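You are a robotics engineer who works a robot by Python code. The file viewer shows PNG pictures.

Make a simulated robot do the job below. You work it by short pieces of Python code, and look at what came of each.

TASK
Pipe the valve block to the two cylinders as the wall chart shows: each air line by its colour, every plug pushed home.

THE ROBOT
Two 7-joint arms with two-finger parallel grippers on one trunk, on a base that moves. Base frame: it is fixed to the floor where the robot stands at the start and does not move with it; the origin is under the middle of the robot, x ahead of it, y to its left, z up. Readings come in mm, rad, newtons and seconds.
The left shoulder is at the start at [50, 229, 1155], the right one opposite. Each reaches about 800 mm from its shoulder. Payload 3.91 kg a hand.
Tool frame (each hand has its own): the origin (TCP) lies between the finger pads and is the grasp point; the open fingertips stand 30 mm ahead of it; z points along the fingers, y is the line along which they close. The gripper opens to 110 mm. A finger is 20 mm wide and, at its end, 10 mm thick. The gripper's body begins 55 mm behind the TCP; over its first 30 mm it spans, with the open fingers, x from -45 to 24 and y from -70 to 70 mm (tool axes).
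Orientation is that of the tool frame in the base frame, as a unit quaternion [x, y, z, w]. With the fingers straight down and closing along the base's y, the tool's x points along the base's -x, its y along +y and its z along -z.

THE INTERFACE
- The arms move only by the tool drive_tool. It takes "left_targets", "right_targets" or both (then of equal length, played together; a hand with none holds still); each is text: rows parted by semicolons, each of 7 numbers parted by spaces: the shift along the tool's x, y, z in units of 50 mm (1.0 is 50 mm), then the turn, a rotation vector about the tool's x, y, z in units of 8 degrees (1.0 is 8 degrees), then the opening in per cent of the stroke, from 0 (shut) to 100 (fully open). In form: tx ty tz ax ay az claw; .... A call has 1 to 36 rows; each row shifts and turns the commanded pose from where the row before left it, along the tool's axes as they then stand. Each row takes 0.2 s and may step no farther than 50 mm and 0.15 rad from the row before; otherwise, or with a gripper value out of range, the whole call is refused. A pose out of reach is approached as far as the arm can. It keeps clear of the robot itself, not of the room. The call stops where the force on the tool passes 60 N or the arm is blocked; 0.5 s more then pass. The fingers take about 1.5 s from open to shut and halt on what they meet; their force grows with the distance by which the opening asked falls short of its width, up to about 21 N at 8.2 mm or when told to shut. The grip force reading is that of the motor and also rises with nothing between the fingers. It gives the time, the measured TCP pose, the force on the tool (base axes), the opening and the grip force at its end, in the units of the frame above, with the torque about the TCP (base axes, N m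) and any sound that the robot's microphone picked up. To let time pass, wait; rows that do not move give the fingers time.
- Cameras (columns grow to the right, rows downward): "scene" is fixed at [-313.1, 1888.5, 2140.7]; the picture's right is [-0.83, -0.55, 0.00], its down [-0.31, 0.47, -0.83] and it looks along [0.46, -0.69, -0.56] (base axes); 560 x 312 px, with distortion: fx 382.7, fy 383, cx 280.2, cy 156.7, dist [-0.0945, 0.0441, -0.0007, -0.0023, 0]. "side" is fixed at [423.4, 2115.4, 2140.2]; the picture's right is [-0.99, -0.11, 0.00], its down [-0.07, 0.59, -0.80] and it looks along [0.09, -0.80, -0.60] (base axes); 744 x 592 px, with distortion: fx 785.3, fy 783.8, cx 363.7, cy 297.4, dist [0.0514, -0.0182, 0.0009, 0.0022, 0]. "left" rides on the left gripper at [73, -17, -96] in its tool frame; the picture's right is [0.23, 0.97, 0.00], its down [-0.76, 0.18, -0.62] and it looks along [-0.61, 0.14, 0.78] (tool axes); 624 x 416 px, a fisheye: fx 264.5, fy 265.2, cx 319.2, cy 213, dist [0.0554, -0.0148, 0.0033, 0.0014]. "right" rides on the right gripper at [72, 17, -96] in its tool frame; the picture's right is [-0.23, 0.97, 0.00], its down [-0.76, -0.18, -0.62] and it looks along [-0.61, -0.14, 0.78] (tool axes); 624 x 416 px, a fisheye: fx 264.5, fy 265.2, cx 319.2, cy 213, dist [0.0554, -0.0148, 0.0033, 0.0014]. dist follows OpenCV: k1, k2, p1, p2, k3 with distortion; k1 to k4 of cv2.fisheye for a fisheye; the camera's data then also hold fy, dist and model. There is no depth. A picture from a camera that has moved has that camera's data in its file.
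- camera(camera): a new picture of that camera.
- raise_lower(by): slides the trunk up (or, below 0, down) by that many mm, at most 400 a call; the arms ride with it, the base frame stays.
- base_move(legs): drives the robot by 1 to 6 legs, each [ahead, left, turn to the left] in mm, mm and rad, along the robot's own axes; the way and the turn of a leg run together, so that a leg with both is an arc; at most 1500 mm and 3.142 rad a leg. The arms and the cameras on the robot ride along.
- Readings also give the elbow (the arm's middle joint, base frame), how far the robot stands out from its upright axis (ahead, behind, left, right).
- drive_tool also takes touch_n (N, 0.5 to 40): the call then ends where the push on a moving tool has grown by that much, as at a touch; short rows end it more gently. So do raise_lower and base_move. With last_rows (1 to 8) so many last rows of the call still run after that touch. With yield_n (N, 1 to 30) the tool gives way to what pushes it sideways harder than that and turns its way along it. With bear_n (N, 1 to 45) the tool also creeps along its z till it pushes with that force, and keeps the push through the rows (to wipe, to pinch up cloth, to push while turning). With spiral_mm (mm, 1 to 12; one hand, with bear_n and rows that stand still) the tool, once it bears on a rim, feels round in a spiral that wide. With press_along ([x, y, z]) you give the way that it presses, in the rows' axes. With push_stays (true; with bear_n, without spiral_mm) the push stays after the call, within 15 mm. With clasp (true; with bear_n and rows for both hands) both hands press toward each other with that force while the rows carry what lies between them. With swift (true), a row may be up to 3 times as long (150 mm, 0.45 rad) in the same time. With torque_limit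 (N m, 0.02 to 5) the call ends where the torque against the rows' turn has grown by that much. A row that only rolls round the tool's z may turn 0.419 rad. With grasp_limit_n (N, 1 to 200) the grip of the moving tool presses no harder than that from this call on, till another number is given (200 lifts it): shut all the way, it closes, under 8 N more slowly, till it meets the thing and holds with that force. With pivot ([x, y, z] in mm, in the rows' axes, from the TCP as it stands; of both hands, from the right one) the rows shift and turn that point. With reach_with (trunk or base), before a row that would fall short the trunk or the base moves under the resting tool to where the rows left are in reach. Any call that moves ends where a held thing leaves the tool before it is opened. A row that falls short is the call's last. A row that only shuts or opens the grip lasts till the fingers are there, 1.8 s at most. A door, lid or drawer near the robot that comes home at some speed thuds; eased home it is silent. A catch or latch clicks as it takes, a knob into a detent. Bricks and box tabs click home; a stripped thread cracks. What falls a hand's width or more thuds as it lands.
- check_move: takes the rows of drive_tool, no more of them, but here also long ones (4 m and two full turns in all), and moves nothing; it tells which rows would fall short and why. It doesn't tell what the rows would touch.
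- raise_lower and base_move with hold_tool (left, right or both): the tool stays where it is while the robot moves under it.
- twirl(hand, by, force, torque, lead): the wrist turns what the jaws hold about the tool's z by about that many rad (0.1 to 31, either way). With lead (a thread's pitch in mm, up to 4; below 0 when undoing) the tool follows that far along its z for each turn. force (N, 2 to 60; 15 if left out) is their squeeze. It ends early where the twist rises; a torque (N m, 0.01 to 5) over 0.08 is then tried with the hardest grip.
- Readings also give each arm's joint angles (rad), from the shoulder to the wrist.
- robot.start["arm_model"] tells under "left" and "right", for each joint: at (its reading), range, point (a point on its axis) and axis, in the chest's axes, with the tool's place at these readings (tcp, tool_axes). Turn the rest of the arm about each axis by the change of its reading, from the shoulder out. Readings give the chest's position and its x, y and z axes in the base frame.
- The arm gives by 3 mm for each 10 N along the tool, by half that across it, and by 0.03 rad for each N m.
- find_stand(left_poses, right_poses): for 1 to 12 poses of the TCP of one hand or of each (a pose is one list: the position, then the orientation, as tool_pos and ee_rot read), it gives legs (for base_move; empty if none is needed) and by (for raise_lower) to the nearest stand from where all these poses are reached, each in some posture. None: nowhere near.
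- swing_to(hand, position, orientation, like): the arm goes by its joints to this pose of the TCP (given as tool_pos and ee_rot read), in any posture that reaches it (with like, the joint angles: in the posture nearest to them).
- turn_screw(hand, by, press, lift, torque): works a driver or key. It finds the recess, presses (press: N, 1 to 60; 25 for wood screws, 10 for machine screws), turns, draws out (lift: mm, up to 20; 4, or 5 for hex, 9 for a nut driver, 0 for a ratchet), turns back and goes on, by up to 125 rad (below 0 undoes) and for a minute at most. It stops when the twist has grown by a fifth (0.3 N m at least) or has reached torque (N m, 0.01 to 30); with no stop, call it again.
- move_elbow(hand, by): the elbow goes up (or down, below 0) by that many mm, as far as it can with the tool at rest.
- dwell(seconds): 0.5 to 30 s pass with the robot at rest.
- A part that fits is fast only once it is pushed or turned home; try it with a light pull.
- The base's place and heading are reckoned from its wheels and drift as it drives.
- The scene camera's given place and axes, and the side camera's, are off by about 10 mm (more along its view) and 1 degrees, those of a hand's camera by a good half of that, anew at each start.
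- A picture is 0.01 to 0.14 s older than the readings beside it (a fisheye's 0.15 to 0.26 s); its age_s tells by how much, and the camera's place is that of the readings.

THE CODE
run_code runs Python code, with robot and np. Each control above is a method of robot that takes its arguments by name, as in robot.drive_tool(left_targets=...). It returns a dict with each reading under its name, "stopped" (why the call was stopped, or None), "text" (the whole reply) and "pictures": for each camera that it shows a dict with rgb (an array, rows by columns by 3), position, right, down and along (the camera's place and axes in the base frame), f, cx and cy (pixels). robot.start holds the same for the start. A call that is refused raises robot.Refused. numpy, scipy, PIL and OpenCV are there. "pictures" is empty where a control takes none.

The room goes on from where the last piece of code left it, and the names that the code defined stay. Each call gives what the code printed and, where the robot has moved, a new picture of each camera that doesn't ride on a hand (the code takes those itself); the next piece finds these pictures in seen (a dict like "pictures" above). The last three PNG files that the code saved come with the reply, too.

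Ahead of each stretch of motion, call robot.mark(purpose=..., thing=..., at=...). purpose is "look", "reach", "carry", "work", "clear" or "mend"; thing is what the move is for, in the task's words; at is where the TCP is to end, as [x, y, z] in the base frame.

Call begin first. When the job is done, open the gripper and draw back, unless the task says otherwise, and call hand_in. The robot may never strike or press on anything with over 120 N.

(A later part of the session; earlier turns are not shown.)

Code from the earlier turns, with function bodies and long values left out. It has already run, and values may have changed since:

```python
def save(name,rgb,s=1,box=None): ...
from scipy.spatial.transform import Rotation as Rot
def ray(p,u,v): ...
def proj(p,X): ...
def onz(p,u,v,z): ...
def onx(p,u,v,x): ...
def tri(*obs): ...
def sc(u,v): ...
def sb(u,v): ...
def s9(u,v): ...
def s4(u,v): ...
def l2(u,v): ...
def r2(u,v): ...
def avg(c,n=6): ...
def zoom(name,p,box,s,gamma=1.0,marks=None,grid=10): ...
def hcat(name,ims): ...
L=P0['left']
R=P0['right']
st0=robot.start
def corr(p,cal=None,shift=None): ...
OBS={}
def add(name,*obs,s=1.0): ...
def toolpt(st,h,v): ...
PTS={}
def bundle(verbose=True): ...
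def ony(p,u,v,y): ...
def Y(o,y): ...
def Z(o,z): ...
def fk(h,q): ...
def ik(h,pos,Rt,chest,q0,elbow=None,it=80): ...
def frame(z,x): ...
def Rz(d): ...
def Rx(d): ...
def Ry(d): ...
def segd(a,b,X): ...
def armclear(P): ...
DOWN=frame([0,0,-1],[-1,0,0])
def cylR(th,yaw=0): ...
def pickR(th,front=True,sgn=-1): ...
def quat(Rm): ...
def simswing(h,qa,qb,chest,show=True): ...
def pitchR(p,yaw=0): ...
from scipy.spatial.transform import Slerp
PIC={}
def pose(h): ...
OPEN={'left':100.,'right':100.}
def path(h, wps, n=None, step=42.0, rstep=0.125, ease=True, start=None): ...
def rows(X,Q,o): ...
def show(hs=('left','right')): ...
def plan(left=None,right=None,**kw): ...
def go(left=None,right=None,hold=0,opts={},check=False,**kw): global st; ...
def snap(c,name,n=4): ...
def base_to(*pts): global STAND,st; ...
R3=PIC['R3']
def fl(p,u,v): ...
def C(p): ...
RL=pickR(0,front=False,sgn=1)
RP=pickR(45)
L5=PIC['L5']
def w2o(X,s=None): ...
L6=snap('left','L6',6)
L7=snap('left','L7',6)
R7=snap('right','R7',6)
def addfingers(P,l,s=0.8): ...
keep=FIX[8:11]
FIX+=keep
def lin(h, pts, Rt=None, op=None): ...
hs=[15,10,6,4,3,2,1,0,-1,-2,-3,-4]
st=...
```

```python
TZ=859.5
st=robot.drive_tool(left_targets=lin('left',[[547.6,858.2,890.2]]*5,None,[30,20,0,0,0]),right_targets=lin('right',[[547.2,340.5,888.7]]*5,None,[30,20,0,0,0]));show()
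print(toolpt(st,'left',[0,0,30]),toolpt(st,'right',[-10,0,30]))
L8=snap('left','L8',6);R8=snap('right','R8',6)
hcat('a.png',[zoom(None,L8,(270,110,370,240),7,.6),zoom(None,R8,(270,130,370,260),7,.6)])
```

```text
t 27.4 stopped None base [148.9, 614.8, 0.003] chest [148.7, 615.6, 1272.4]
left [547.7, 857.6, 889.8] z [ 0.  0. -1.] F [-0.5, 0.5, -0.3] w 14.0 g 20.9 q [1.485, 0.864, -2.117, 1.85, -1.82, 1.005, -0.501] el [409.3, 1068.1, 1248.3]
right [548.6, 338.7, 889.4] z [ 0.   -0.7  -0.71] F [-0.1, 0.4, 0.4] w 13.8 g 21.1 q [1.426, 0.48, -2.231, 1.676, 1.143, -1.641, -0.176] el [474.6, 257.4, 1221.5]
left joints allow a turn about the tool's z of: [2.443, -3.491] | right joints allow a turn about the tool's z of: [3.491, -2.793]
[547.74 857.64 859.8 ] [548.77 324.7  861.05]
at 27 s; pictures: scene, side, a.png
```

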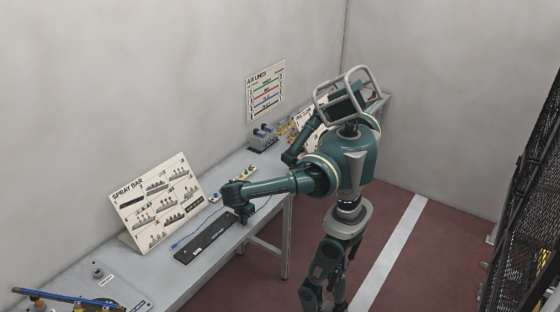

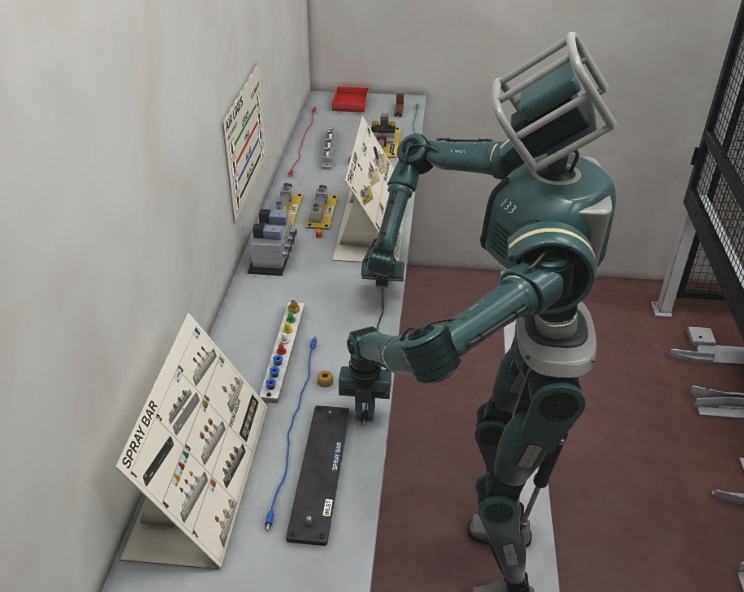

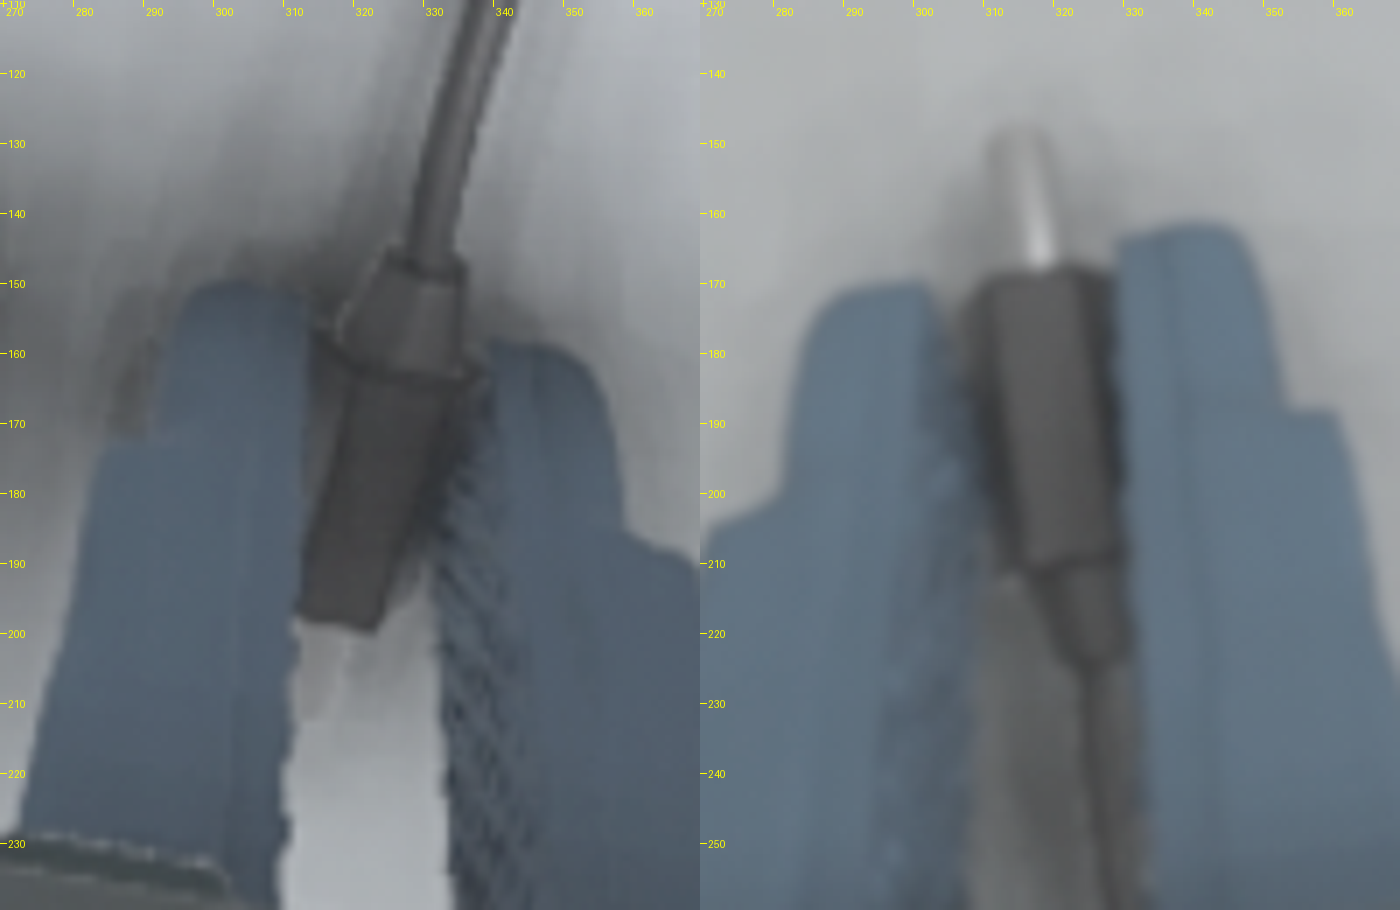

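```python
def intool(h,X):
    p,Rm=pose(h); return Rm.T@(np.array(X)-p)
print('L',[onz(corr(L8),u,v,z).round(1) for u,v,z in [(317.3,199,871.6),(326.3,163.3,871.6),(313.5,211.5,866.5)]])
print('R',[onz(corr(R8),u,v,z).round(1) for u,v,z in [(317.3,168,871.6),(322,210.5,871.6),(314.3,147,866)]])
GL=intool('left',[547.7,873+14,865.6]); AL=pose('left')[1].T@[0,1,0]
GR=intool('right',[548.6,312-14,865.6]); AR=pose('right')[1].T@[0,-1,0]
print(GL,AL,GR,AR)
def tcp_for(tip,Rt,G): return np.array(tip,float)-Rt@G
RV=DOWN; RC=cylR(45,-15)
WS=np.array([335,0,1275.])
def armchk(h,pos,Rt,chest,q0=None):
    sg=1 if h=='left' else -1
    q,e,er,P=ik(h,pos,Rt,np.array(chest,float),st[h+'_joint angles'] if q0 is None else q0,np.array(chest)+[250,420*sg,30]); print(h,np.round(pos),q,round(e,1),round(er,2),'el',P[3].round(),'wr',P[5].round(),armclear(P))
carL=tcp_for([835,270,1110],RV,GL); carR=tcp_for([880,-110,1090],RC,GR)
armchk('left',carL,RV,WS);armchk('right',carR,RC,WS)
armchk('left',tcp_for([828,175,902],RV,GL),RV,WS);armchk('right',tcp_for([912,41,915],RC,GR),RC,WS)
off=np.array([148.9,614.8,0])-[335,0,0]
pL,_=pose('left');pR,_=pose('right')
wl=[(pL+[0,-8,45],RL),(carL+off,RV)];wr=[(pR+[0,8,45],RP),(carR+off,RC)]
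pl=go(left=wl,right=wr,check=True)
for i in range(len(pl['left'][0])):
    a=pl['left'][0][i]+pl['left'][1][i].apply(GL-47*AL);b=pl['right'][0][i]+pl['right'][1][i].apply(GR-47*AR);print(a.round(),b.round(),round(np.linalg.norm(a-b)))
```

```text
L [array([546.9, 871. , 871.6]), array([547.5, 846.8, 871.6]), array([546.3, 884.8, 866.5])]
R [array([548.1, 311.7, 871.6]), array([549.3, 335.7, 871.6]), array([548.5, 296.9, 866. ])]
[-29.37   0.08  24.24] [-1.  0.  0.] [12.18  0.13 45.55] [ 0.71 -0.    0.7 ]
left [ 806.  270. 1134.] [ 1.75  0.94 -1.65  1.73 -1.46  1.62 -2.35] 0.0 0.0 el [ 580.  468. 1308.] wr [ 806.  270. 1324.] (272, 224)
right [ 874. -133. 1131.] [ 1.74  0.84 -1.85  1.59  2.25 -0.81 -0.84] 0.0 0.0 el [ 605. -446. 1308.] wr [ 839. -263. 1265.] (294, 233)
left [799. 175. 926.] [ 1.58  0.6  -2.11  1.64 -1.6   1.04 -2.1 ] 0.0 0.0 el [ 651.  389. 1268.] wr [ 799.  175. 1116.] (198, 89)
right [906.  18. 956.] [ 1.43  0.3  -1.99  1.15  2.36 -0.47 -0.99] 0.0 0.0 el [ 683. -303. 1225.] wr [ 871. -112. 1090.] (165, 115)
every row is in reach
[548. 840. 866.] [549. 345. 866.] 495
[548. 834. 895.] [549. 349. 895.] 485
[547. 832. 917.] [549. 356. 918.] 476
[546. 832. 938.] [550. 365. 939.] 467
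[545. 833. 959.] [553. 375. 961.] 458
[545. 833. 980.] [557. 385. 984.] 448
[ 546.  835. 1002.] [ 564.  397. 1007.] 439
[ 549.  837. 1023.] [ 572.  408. 1029.] 429
[ 552.  840. 1042.] [ 582.  420. 1050.] 421
[ 556.  843. 1059.] [ 594.  432. 1070.] 413
[ 561.  848. 1074.] [ 607.  444. 1087.] 406
[ 567.  853. 1086.] [ 621.  456. 1102.] 401
[ 574.  859. 1096.] [ 636.  467. 1114.] 397
[ 581.  865. 1103.] [ 651.  478. 1123.] 394
[ 588.  872. 1107.] [ 666.  488. 1130.] 392
[ 595.  878. 1109.] [ 681.  497. 1134.] 392
[ 602.  885. 1110.] [ 694.  505. 1137.] 392
at 27 s; pictures: scene, side
```

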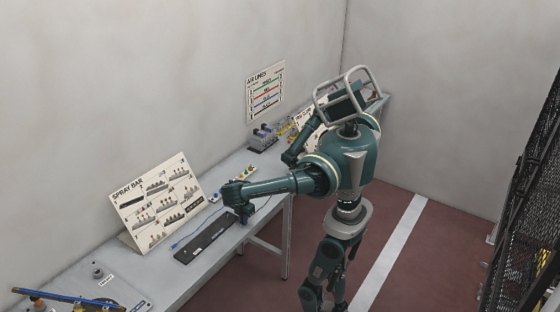

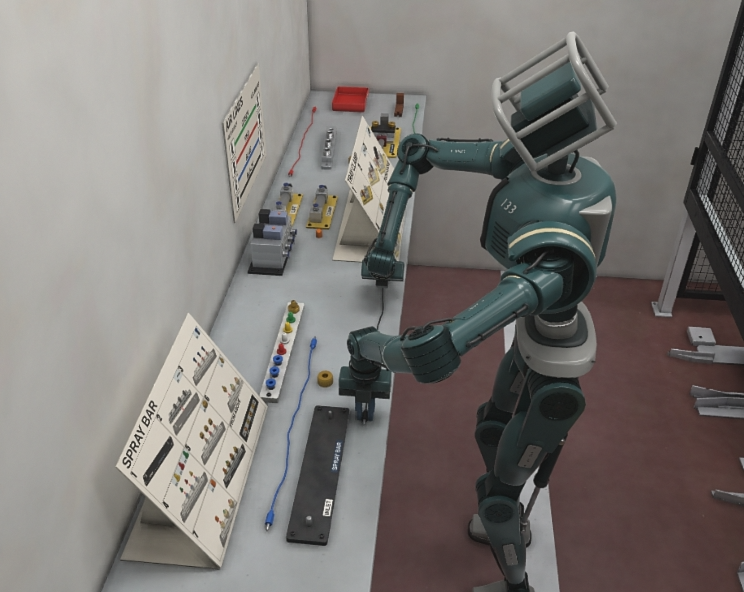

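```python
robot.mark(purpose='carry',thing='black air line',at=[799,175,926])
go(left=wl,right=wr,hold=1)
L9=snap('left','L9',4);R9=snap('right','R9',4)
hcat('a.png',[zoom(None,L9,(270,110,370,240),7,.6),zoom(None,R9,(270,130,370,260),7,.6)])
zoom('b.png',seen['side'] if False else robot.camera(camera='side')['pictures']['side'],(220,100,480,400),4,grid=0)
```

```text
t 31.2 stopped None base [148.9, 614.8, 0.003] chest [149.2, 615.0, 1274.7]
left [619.0, 886.8, 1133.9] z [-0.   -0.01 -1.  ] F [0.2, 0.2, -0.2] w 14.0 g 20.6 q [1.89, 0.93, -1.841, 1.726, -1.377, 1.529, -2.377] el [391.0, 1081.2, 1334.2]
right [689.4, 483.4, 1128.7] z [ 0.18  0.68 -0.71] F [-0.7, -0.5, -0.2] w 13.8 g 21.0 q [1.489, 0.845, -1.489, 1.583, 2.005, -0.953, -0.724] el [420.6, 165.9, 1258.4]
left joints allow a turn about the tool's z of: [0.524, -5.411] | right joints allow a turn about the tool's z of: [4.189, -2.269]
at 31 s; pictures: scene, side, a.png, b.png
```

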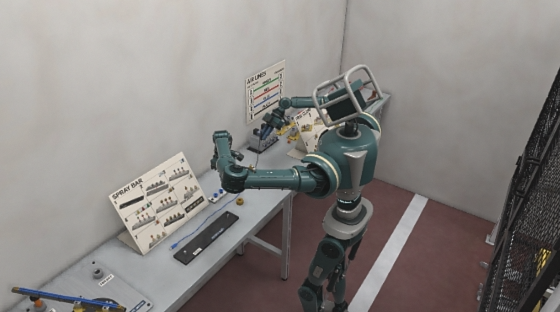

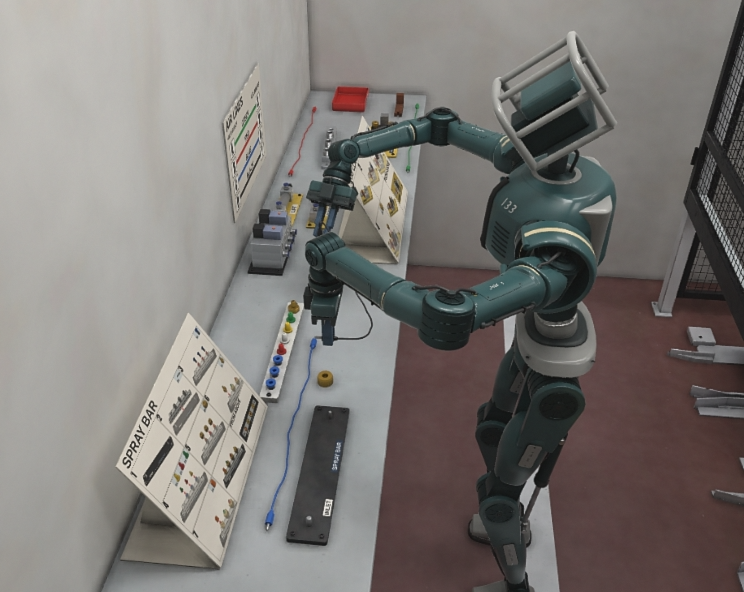

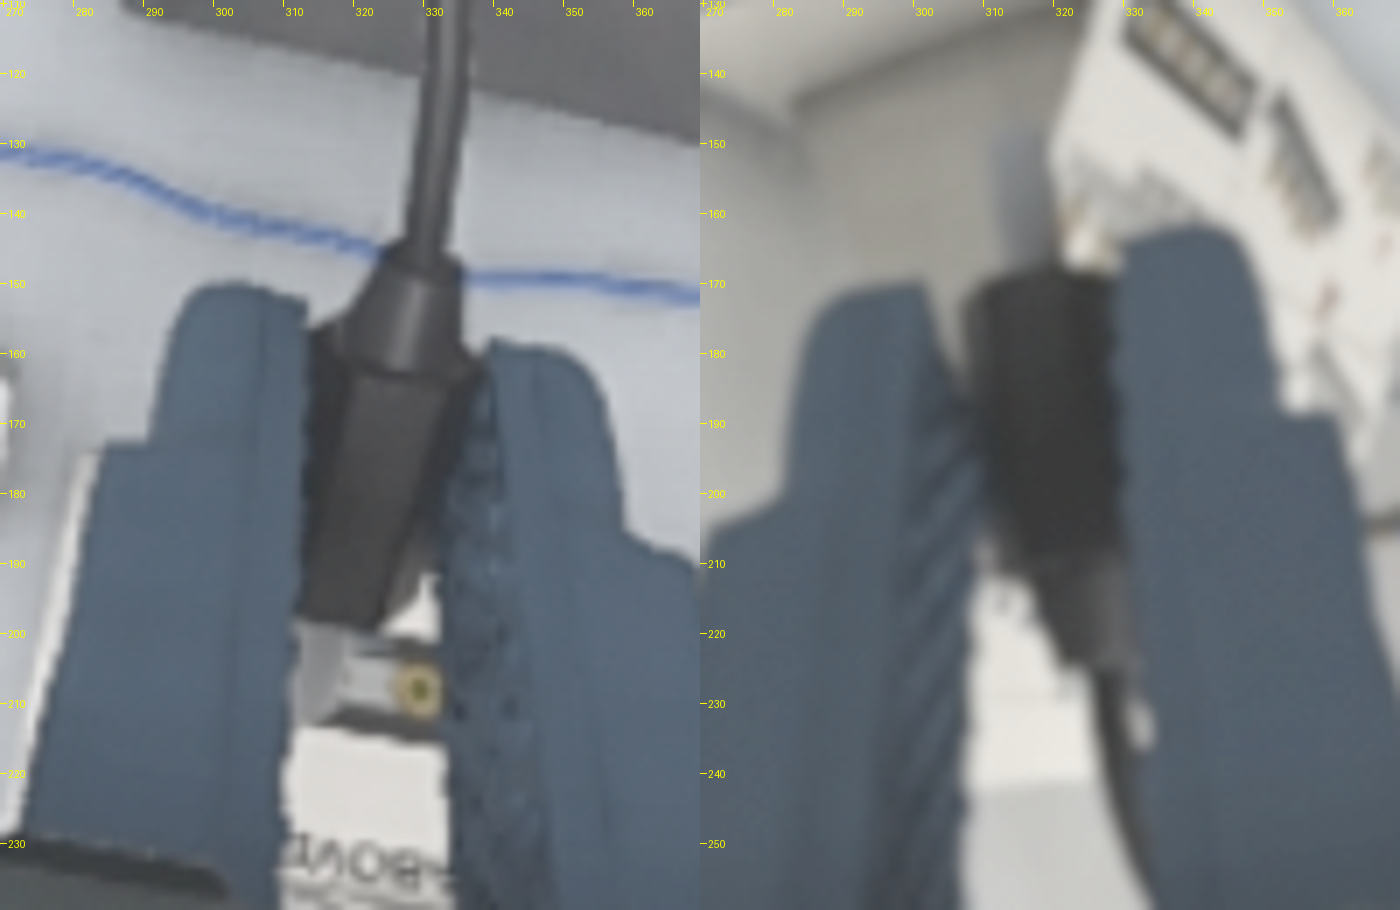

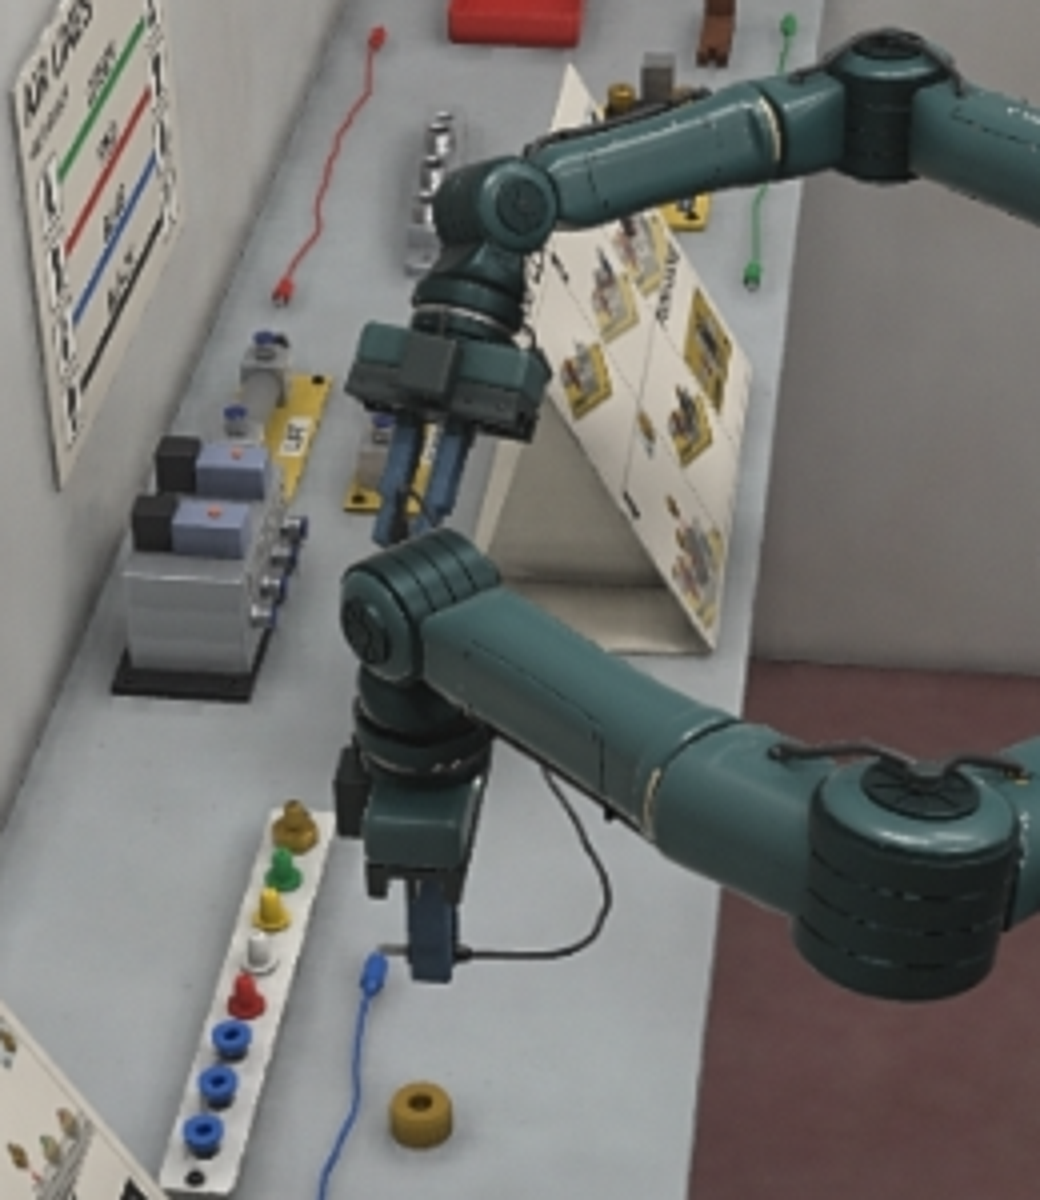

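```python
base_to((330,540),(330,-5))
Lp=snap('left','L10',4);Rp=snap('right','R10',4)
zoom('a.png',Lp,(0,0,624,300),2,.8,grid=50);zoom('b.png',Rp,(0,0,624,300),2,.8,grid=50)
```

```text
t 37.0 stopped stopped in leg 1: the robot was blocked (the scanner: something stands in the base's way); the commanded pose is now the measured one base [259.5, 569.2, -0.002] chest [262.2, 568.6, 1274.2]
left [731.8, 841.1, 1134.6] z [-0.   -0.01 -1.  ] F [0.2, 0.3, -0.5] w 14.0 g 20.9 q [1.892, 0.93, -1.841, 1.726, -1.377, 1.529, -2.375] el [503.0, 1035.8, 1332.3]
right [802.8, 438.1, 1128.6] z [ 0.18  0.68 -0.71] F [0.0, 0.2, -0.8] w 13.8 g 20.9 q [1.489, 0.845, -1.489, 1.583, 2.005, -0.955, -0.724] el [531.6, 122.6, 1259.2]
stops so far: 1 | stopped in leg 1: the robot was blocked (the scanner: something stands in the base's way); the commanded pose is now the measured one
at 37 s; pictures: scene, side, a.png, b.png
```

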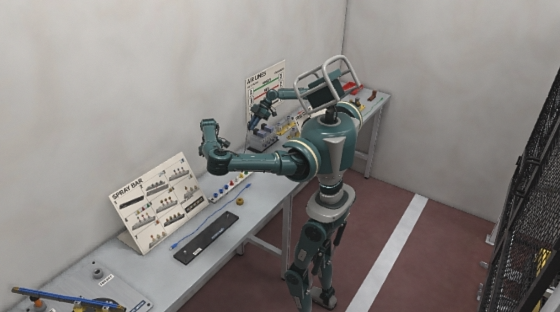

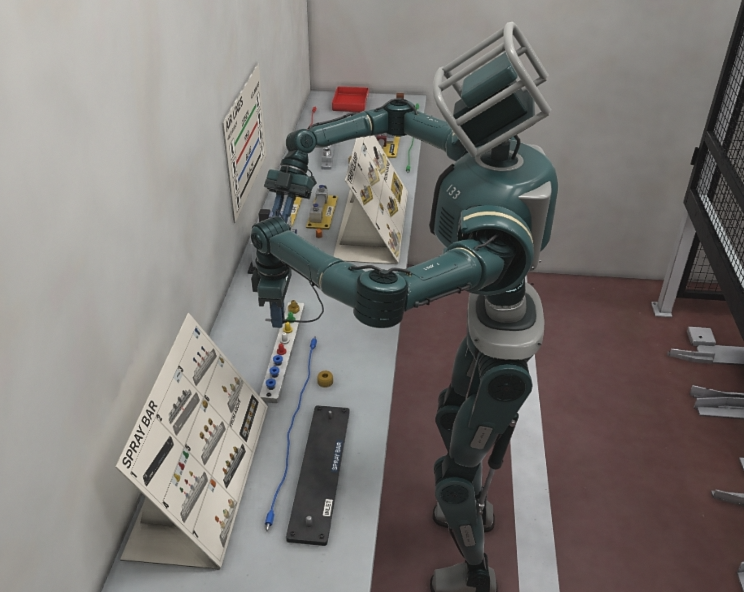

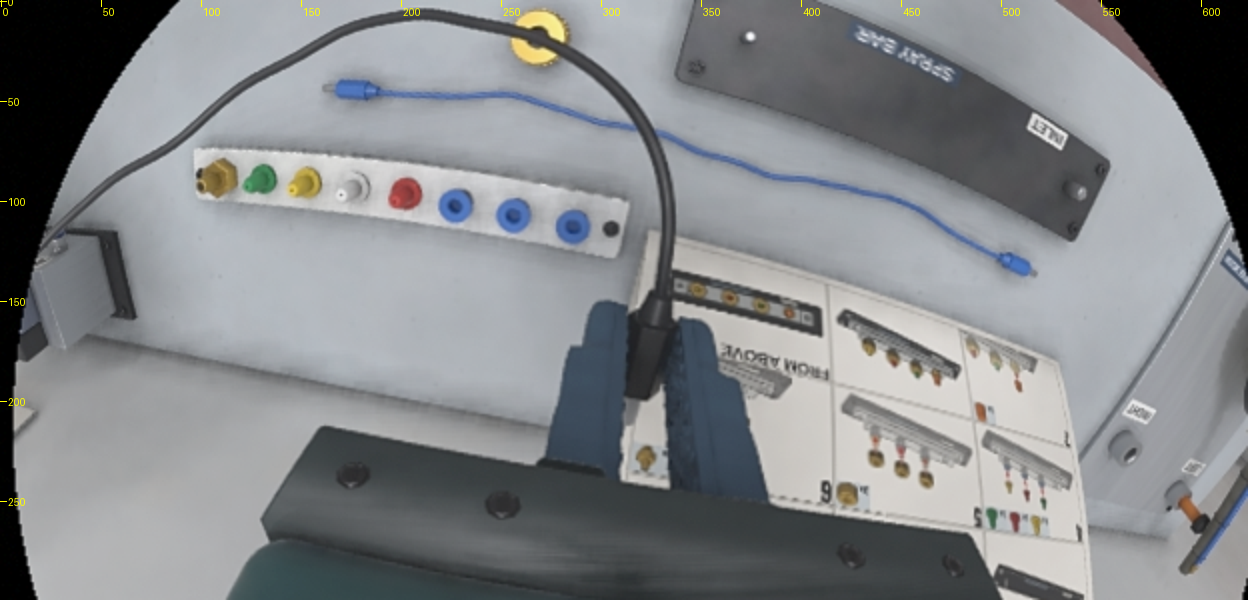

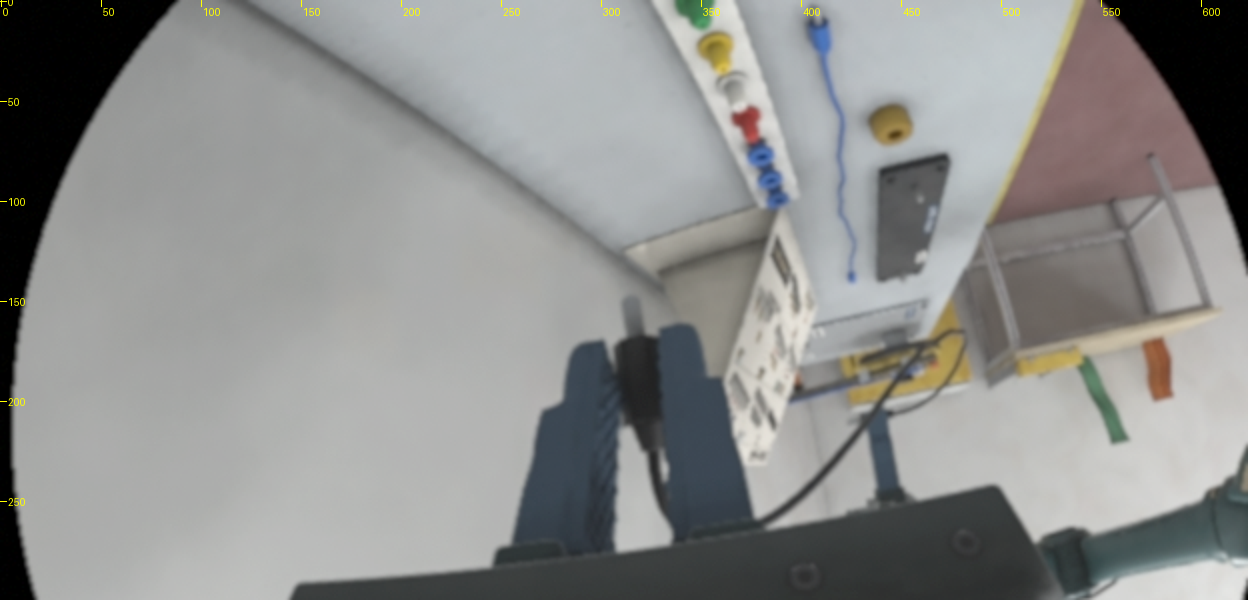

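```python
print(st['text'])
x0,y0,a0=st['robot x, y, heading']
for px in (880,912,960,1000,1040):
  for py in (41,-200):
    pr=list(tcp_for([px,py,915],RC,GR))+quat(RC); plf=list(tcp_for([px-84,py+134,902],RV,GL))+quat(RV)
    r=robot.find_stand(left_poses=[[float(v) for v in plf]],right_poses=[[float(v) for v in pr]])
    print(px,py,{k:v for k,v in r.items() if k not in('pictures','text')})
```

```text
clock: 37.0
left_tool_pos: [731.8, 841.1, 1134.6]
left_ee_rot: [-0.002, 1.0, -0.004, -0.002]
left_contact_force: [0.2, 0.3, -0.5]
left_ft_torque: [-0.03, -0.02, 0.02]
left_width: 14.0
left_grasp_force: 20.9
left_joint angles: [1.892, 0.93, -1.841, 1.726, -1.377, 1.529, -2.375]
left_elbow: [503.0, 1035.8, 1332.3]
right_tool_pos: [802.8, 438.1, 1128.6]
right_ee_rot: [-0.562, 0.733, 0.233, 0.302]
right_contact_force: [0.0, 0.2, -0.8]
right_ft_torque: [0.01, 0.0, 0.01]
right_width: 13.8
right_grasp_force: 20.9
right_joint angles: [1.489, 0.845, -1.489, 1.583, 2.005, -0.955, -0.724]
right_elbow: [531.6, 122.6, 1259.2]
trunk travel left (down, up): [-494.0, 9.0]
robot x, y, heading: [259.5, 569.2, -0.002]
stands out: [589.0, 295.0, 534.0, 512.0]
chest position: [262.2, 568.6, 1274.2]
chest axes: [[1.0, 0.0028, 0.0], [-0.0028, 1.0, 0.0], [0.0, 0.0, 1.0]]
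stops so far: 1
stopped in leg 1: the robot was blocked (the scanner: something stands in the base's way); the commanded pose is now the measured one
880 41 {'stopped': None, 'legs': [[75.0, -450.0, 0.0]], 'by': 0.0}
880 -200 {'stopped': None, 'legs': [[75.0, -600.0, 0.0]], 'by': -100.0}
912 41 {'stopped': None, 'legs': [[75.0, -450.0, 0.0]], 'by': -100.0}
912 -200 {'stopped': None, 'legs': [[75.0, -600.0, 0.0]], 'by': -200.0}
960 41 {'stopped': None, 'legs': [[75.0, -450.0, 0.0]], 'by': -200.0}
960 -200 {'stopped': None, 'legs': [[75.0, -675.0, 0.0]], 'by': -200.0}
1000 41 {'stopped': None, 'legs': [[75.0, -525.0, 0.0]], 'by': -200.0}
1000 -200 {'stopped': None, 'legs': [[75.0, -750.0, 0.0]], 'by': -200.0}
1040 41 {'stopped': None, 'legs': None, 'by': None}
1040 -200 {'stopped': None, 'legs': None, 'by': None}
at 37 s; pictures: scene, side
```

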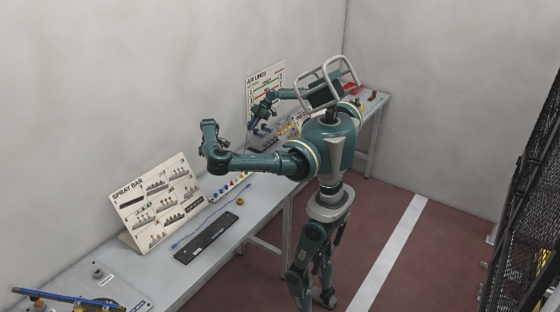

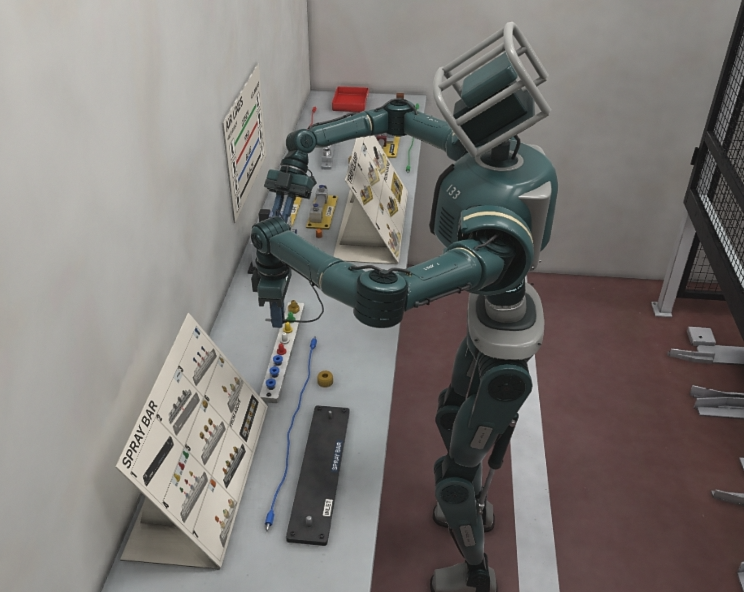

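```python
base_to((215,500),(215,320),(330,-5))
Lp=snap('left','L11',4);Rp=snap('right','R11',4)
zoom('a.png',Lp,(0,0,624,300),2,.8,grid=50);zoom('b.png',Rp,(0,0,624,300),2,.8,grid=50)
```

```text
t 43.1 stopped None base [332.9, 15.1, -0.008] chest [332.9, 15.8, 1274.6]
left [805.4, 284.8, 1133.9] z [-0.   -0.01 -1.  ] F [-0.5, 0.0, -0.1] w 14.0 g 21.3 q [1.892, 0.93, -1.841, 1.726, -1.377, 1.529, -2.375] el [578.3, 480.8, 1334.3]
right [870.2, -119.9, 1128.6] z [ 0.19  0.68 -0.71] F [1.1, 0.4, -0.3] w 13.8 g 21.0 q [1.489, 0.845, -1.489, 1.583, 2.005, -0.955, -0.724] el [598.4, -433.3, 1257.8]
stops so far: 1
at 43 s; pictures: scene, side, a.png, b.png
```

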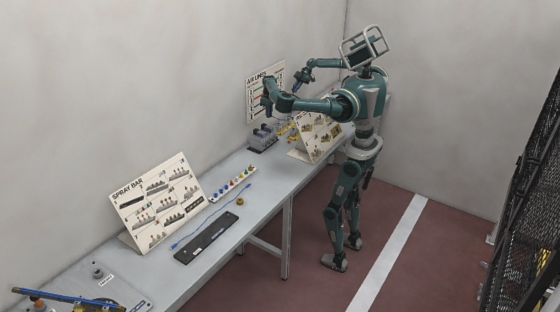

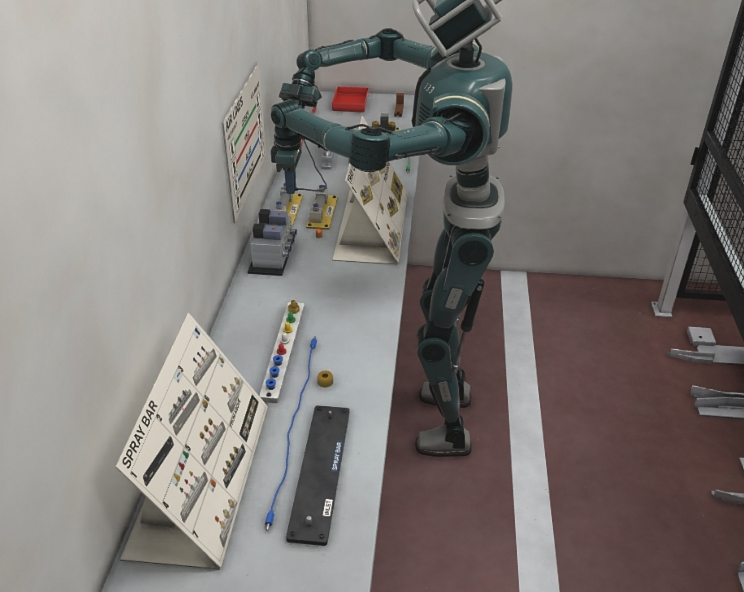

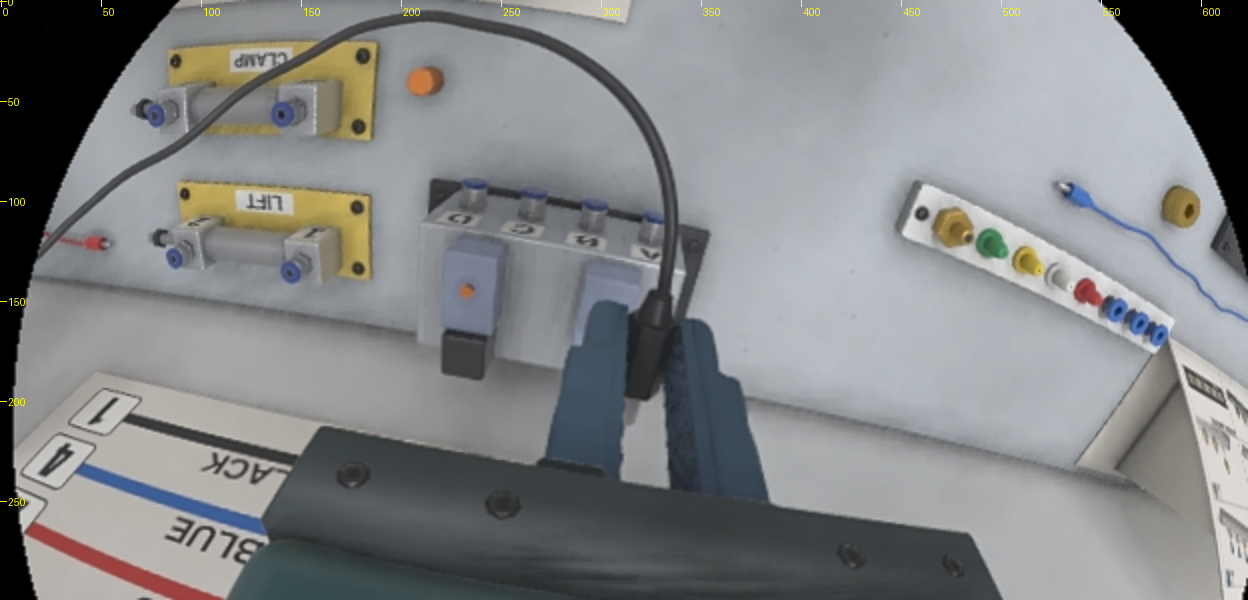

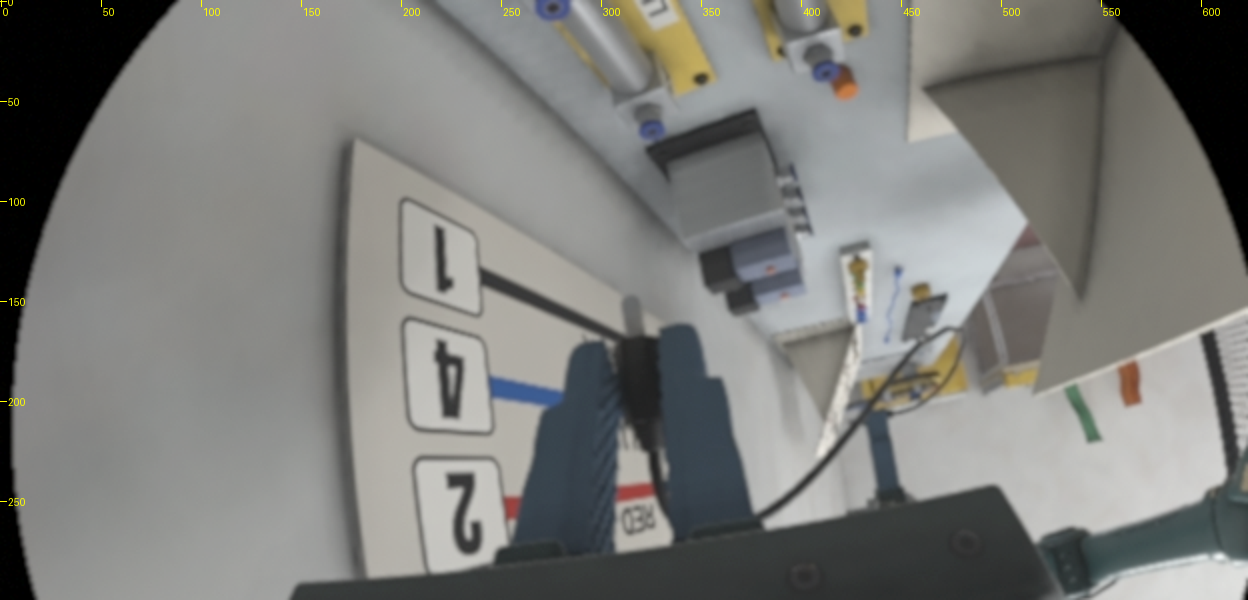

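```python
L11=PIC['L11'];R11=PIC['R11']
zoom('a.png',L11,(60,10,260,160),7,.8)
zoom('b.png',L11,(205,75,365,175),8,.8)
zoom('c.png',R11,(255,0,465,165),7,.8)
```

```text
at 43 s; pictures: a.png, b.png, c.png
```

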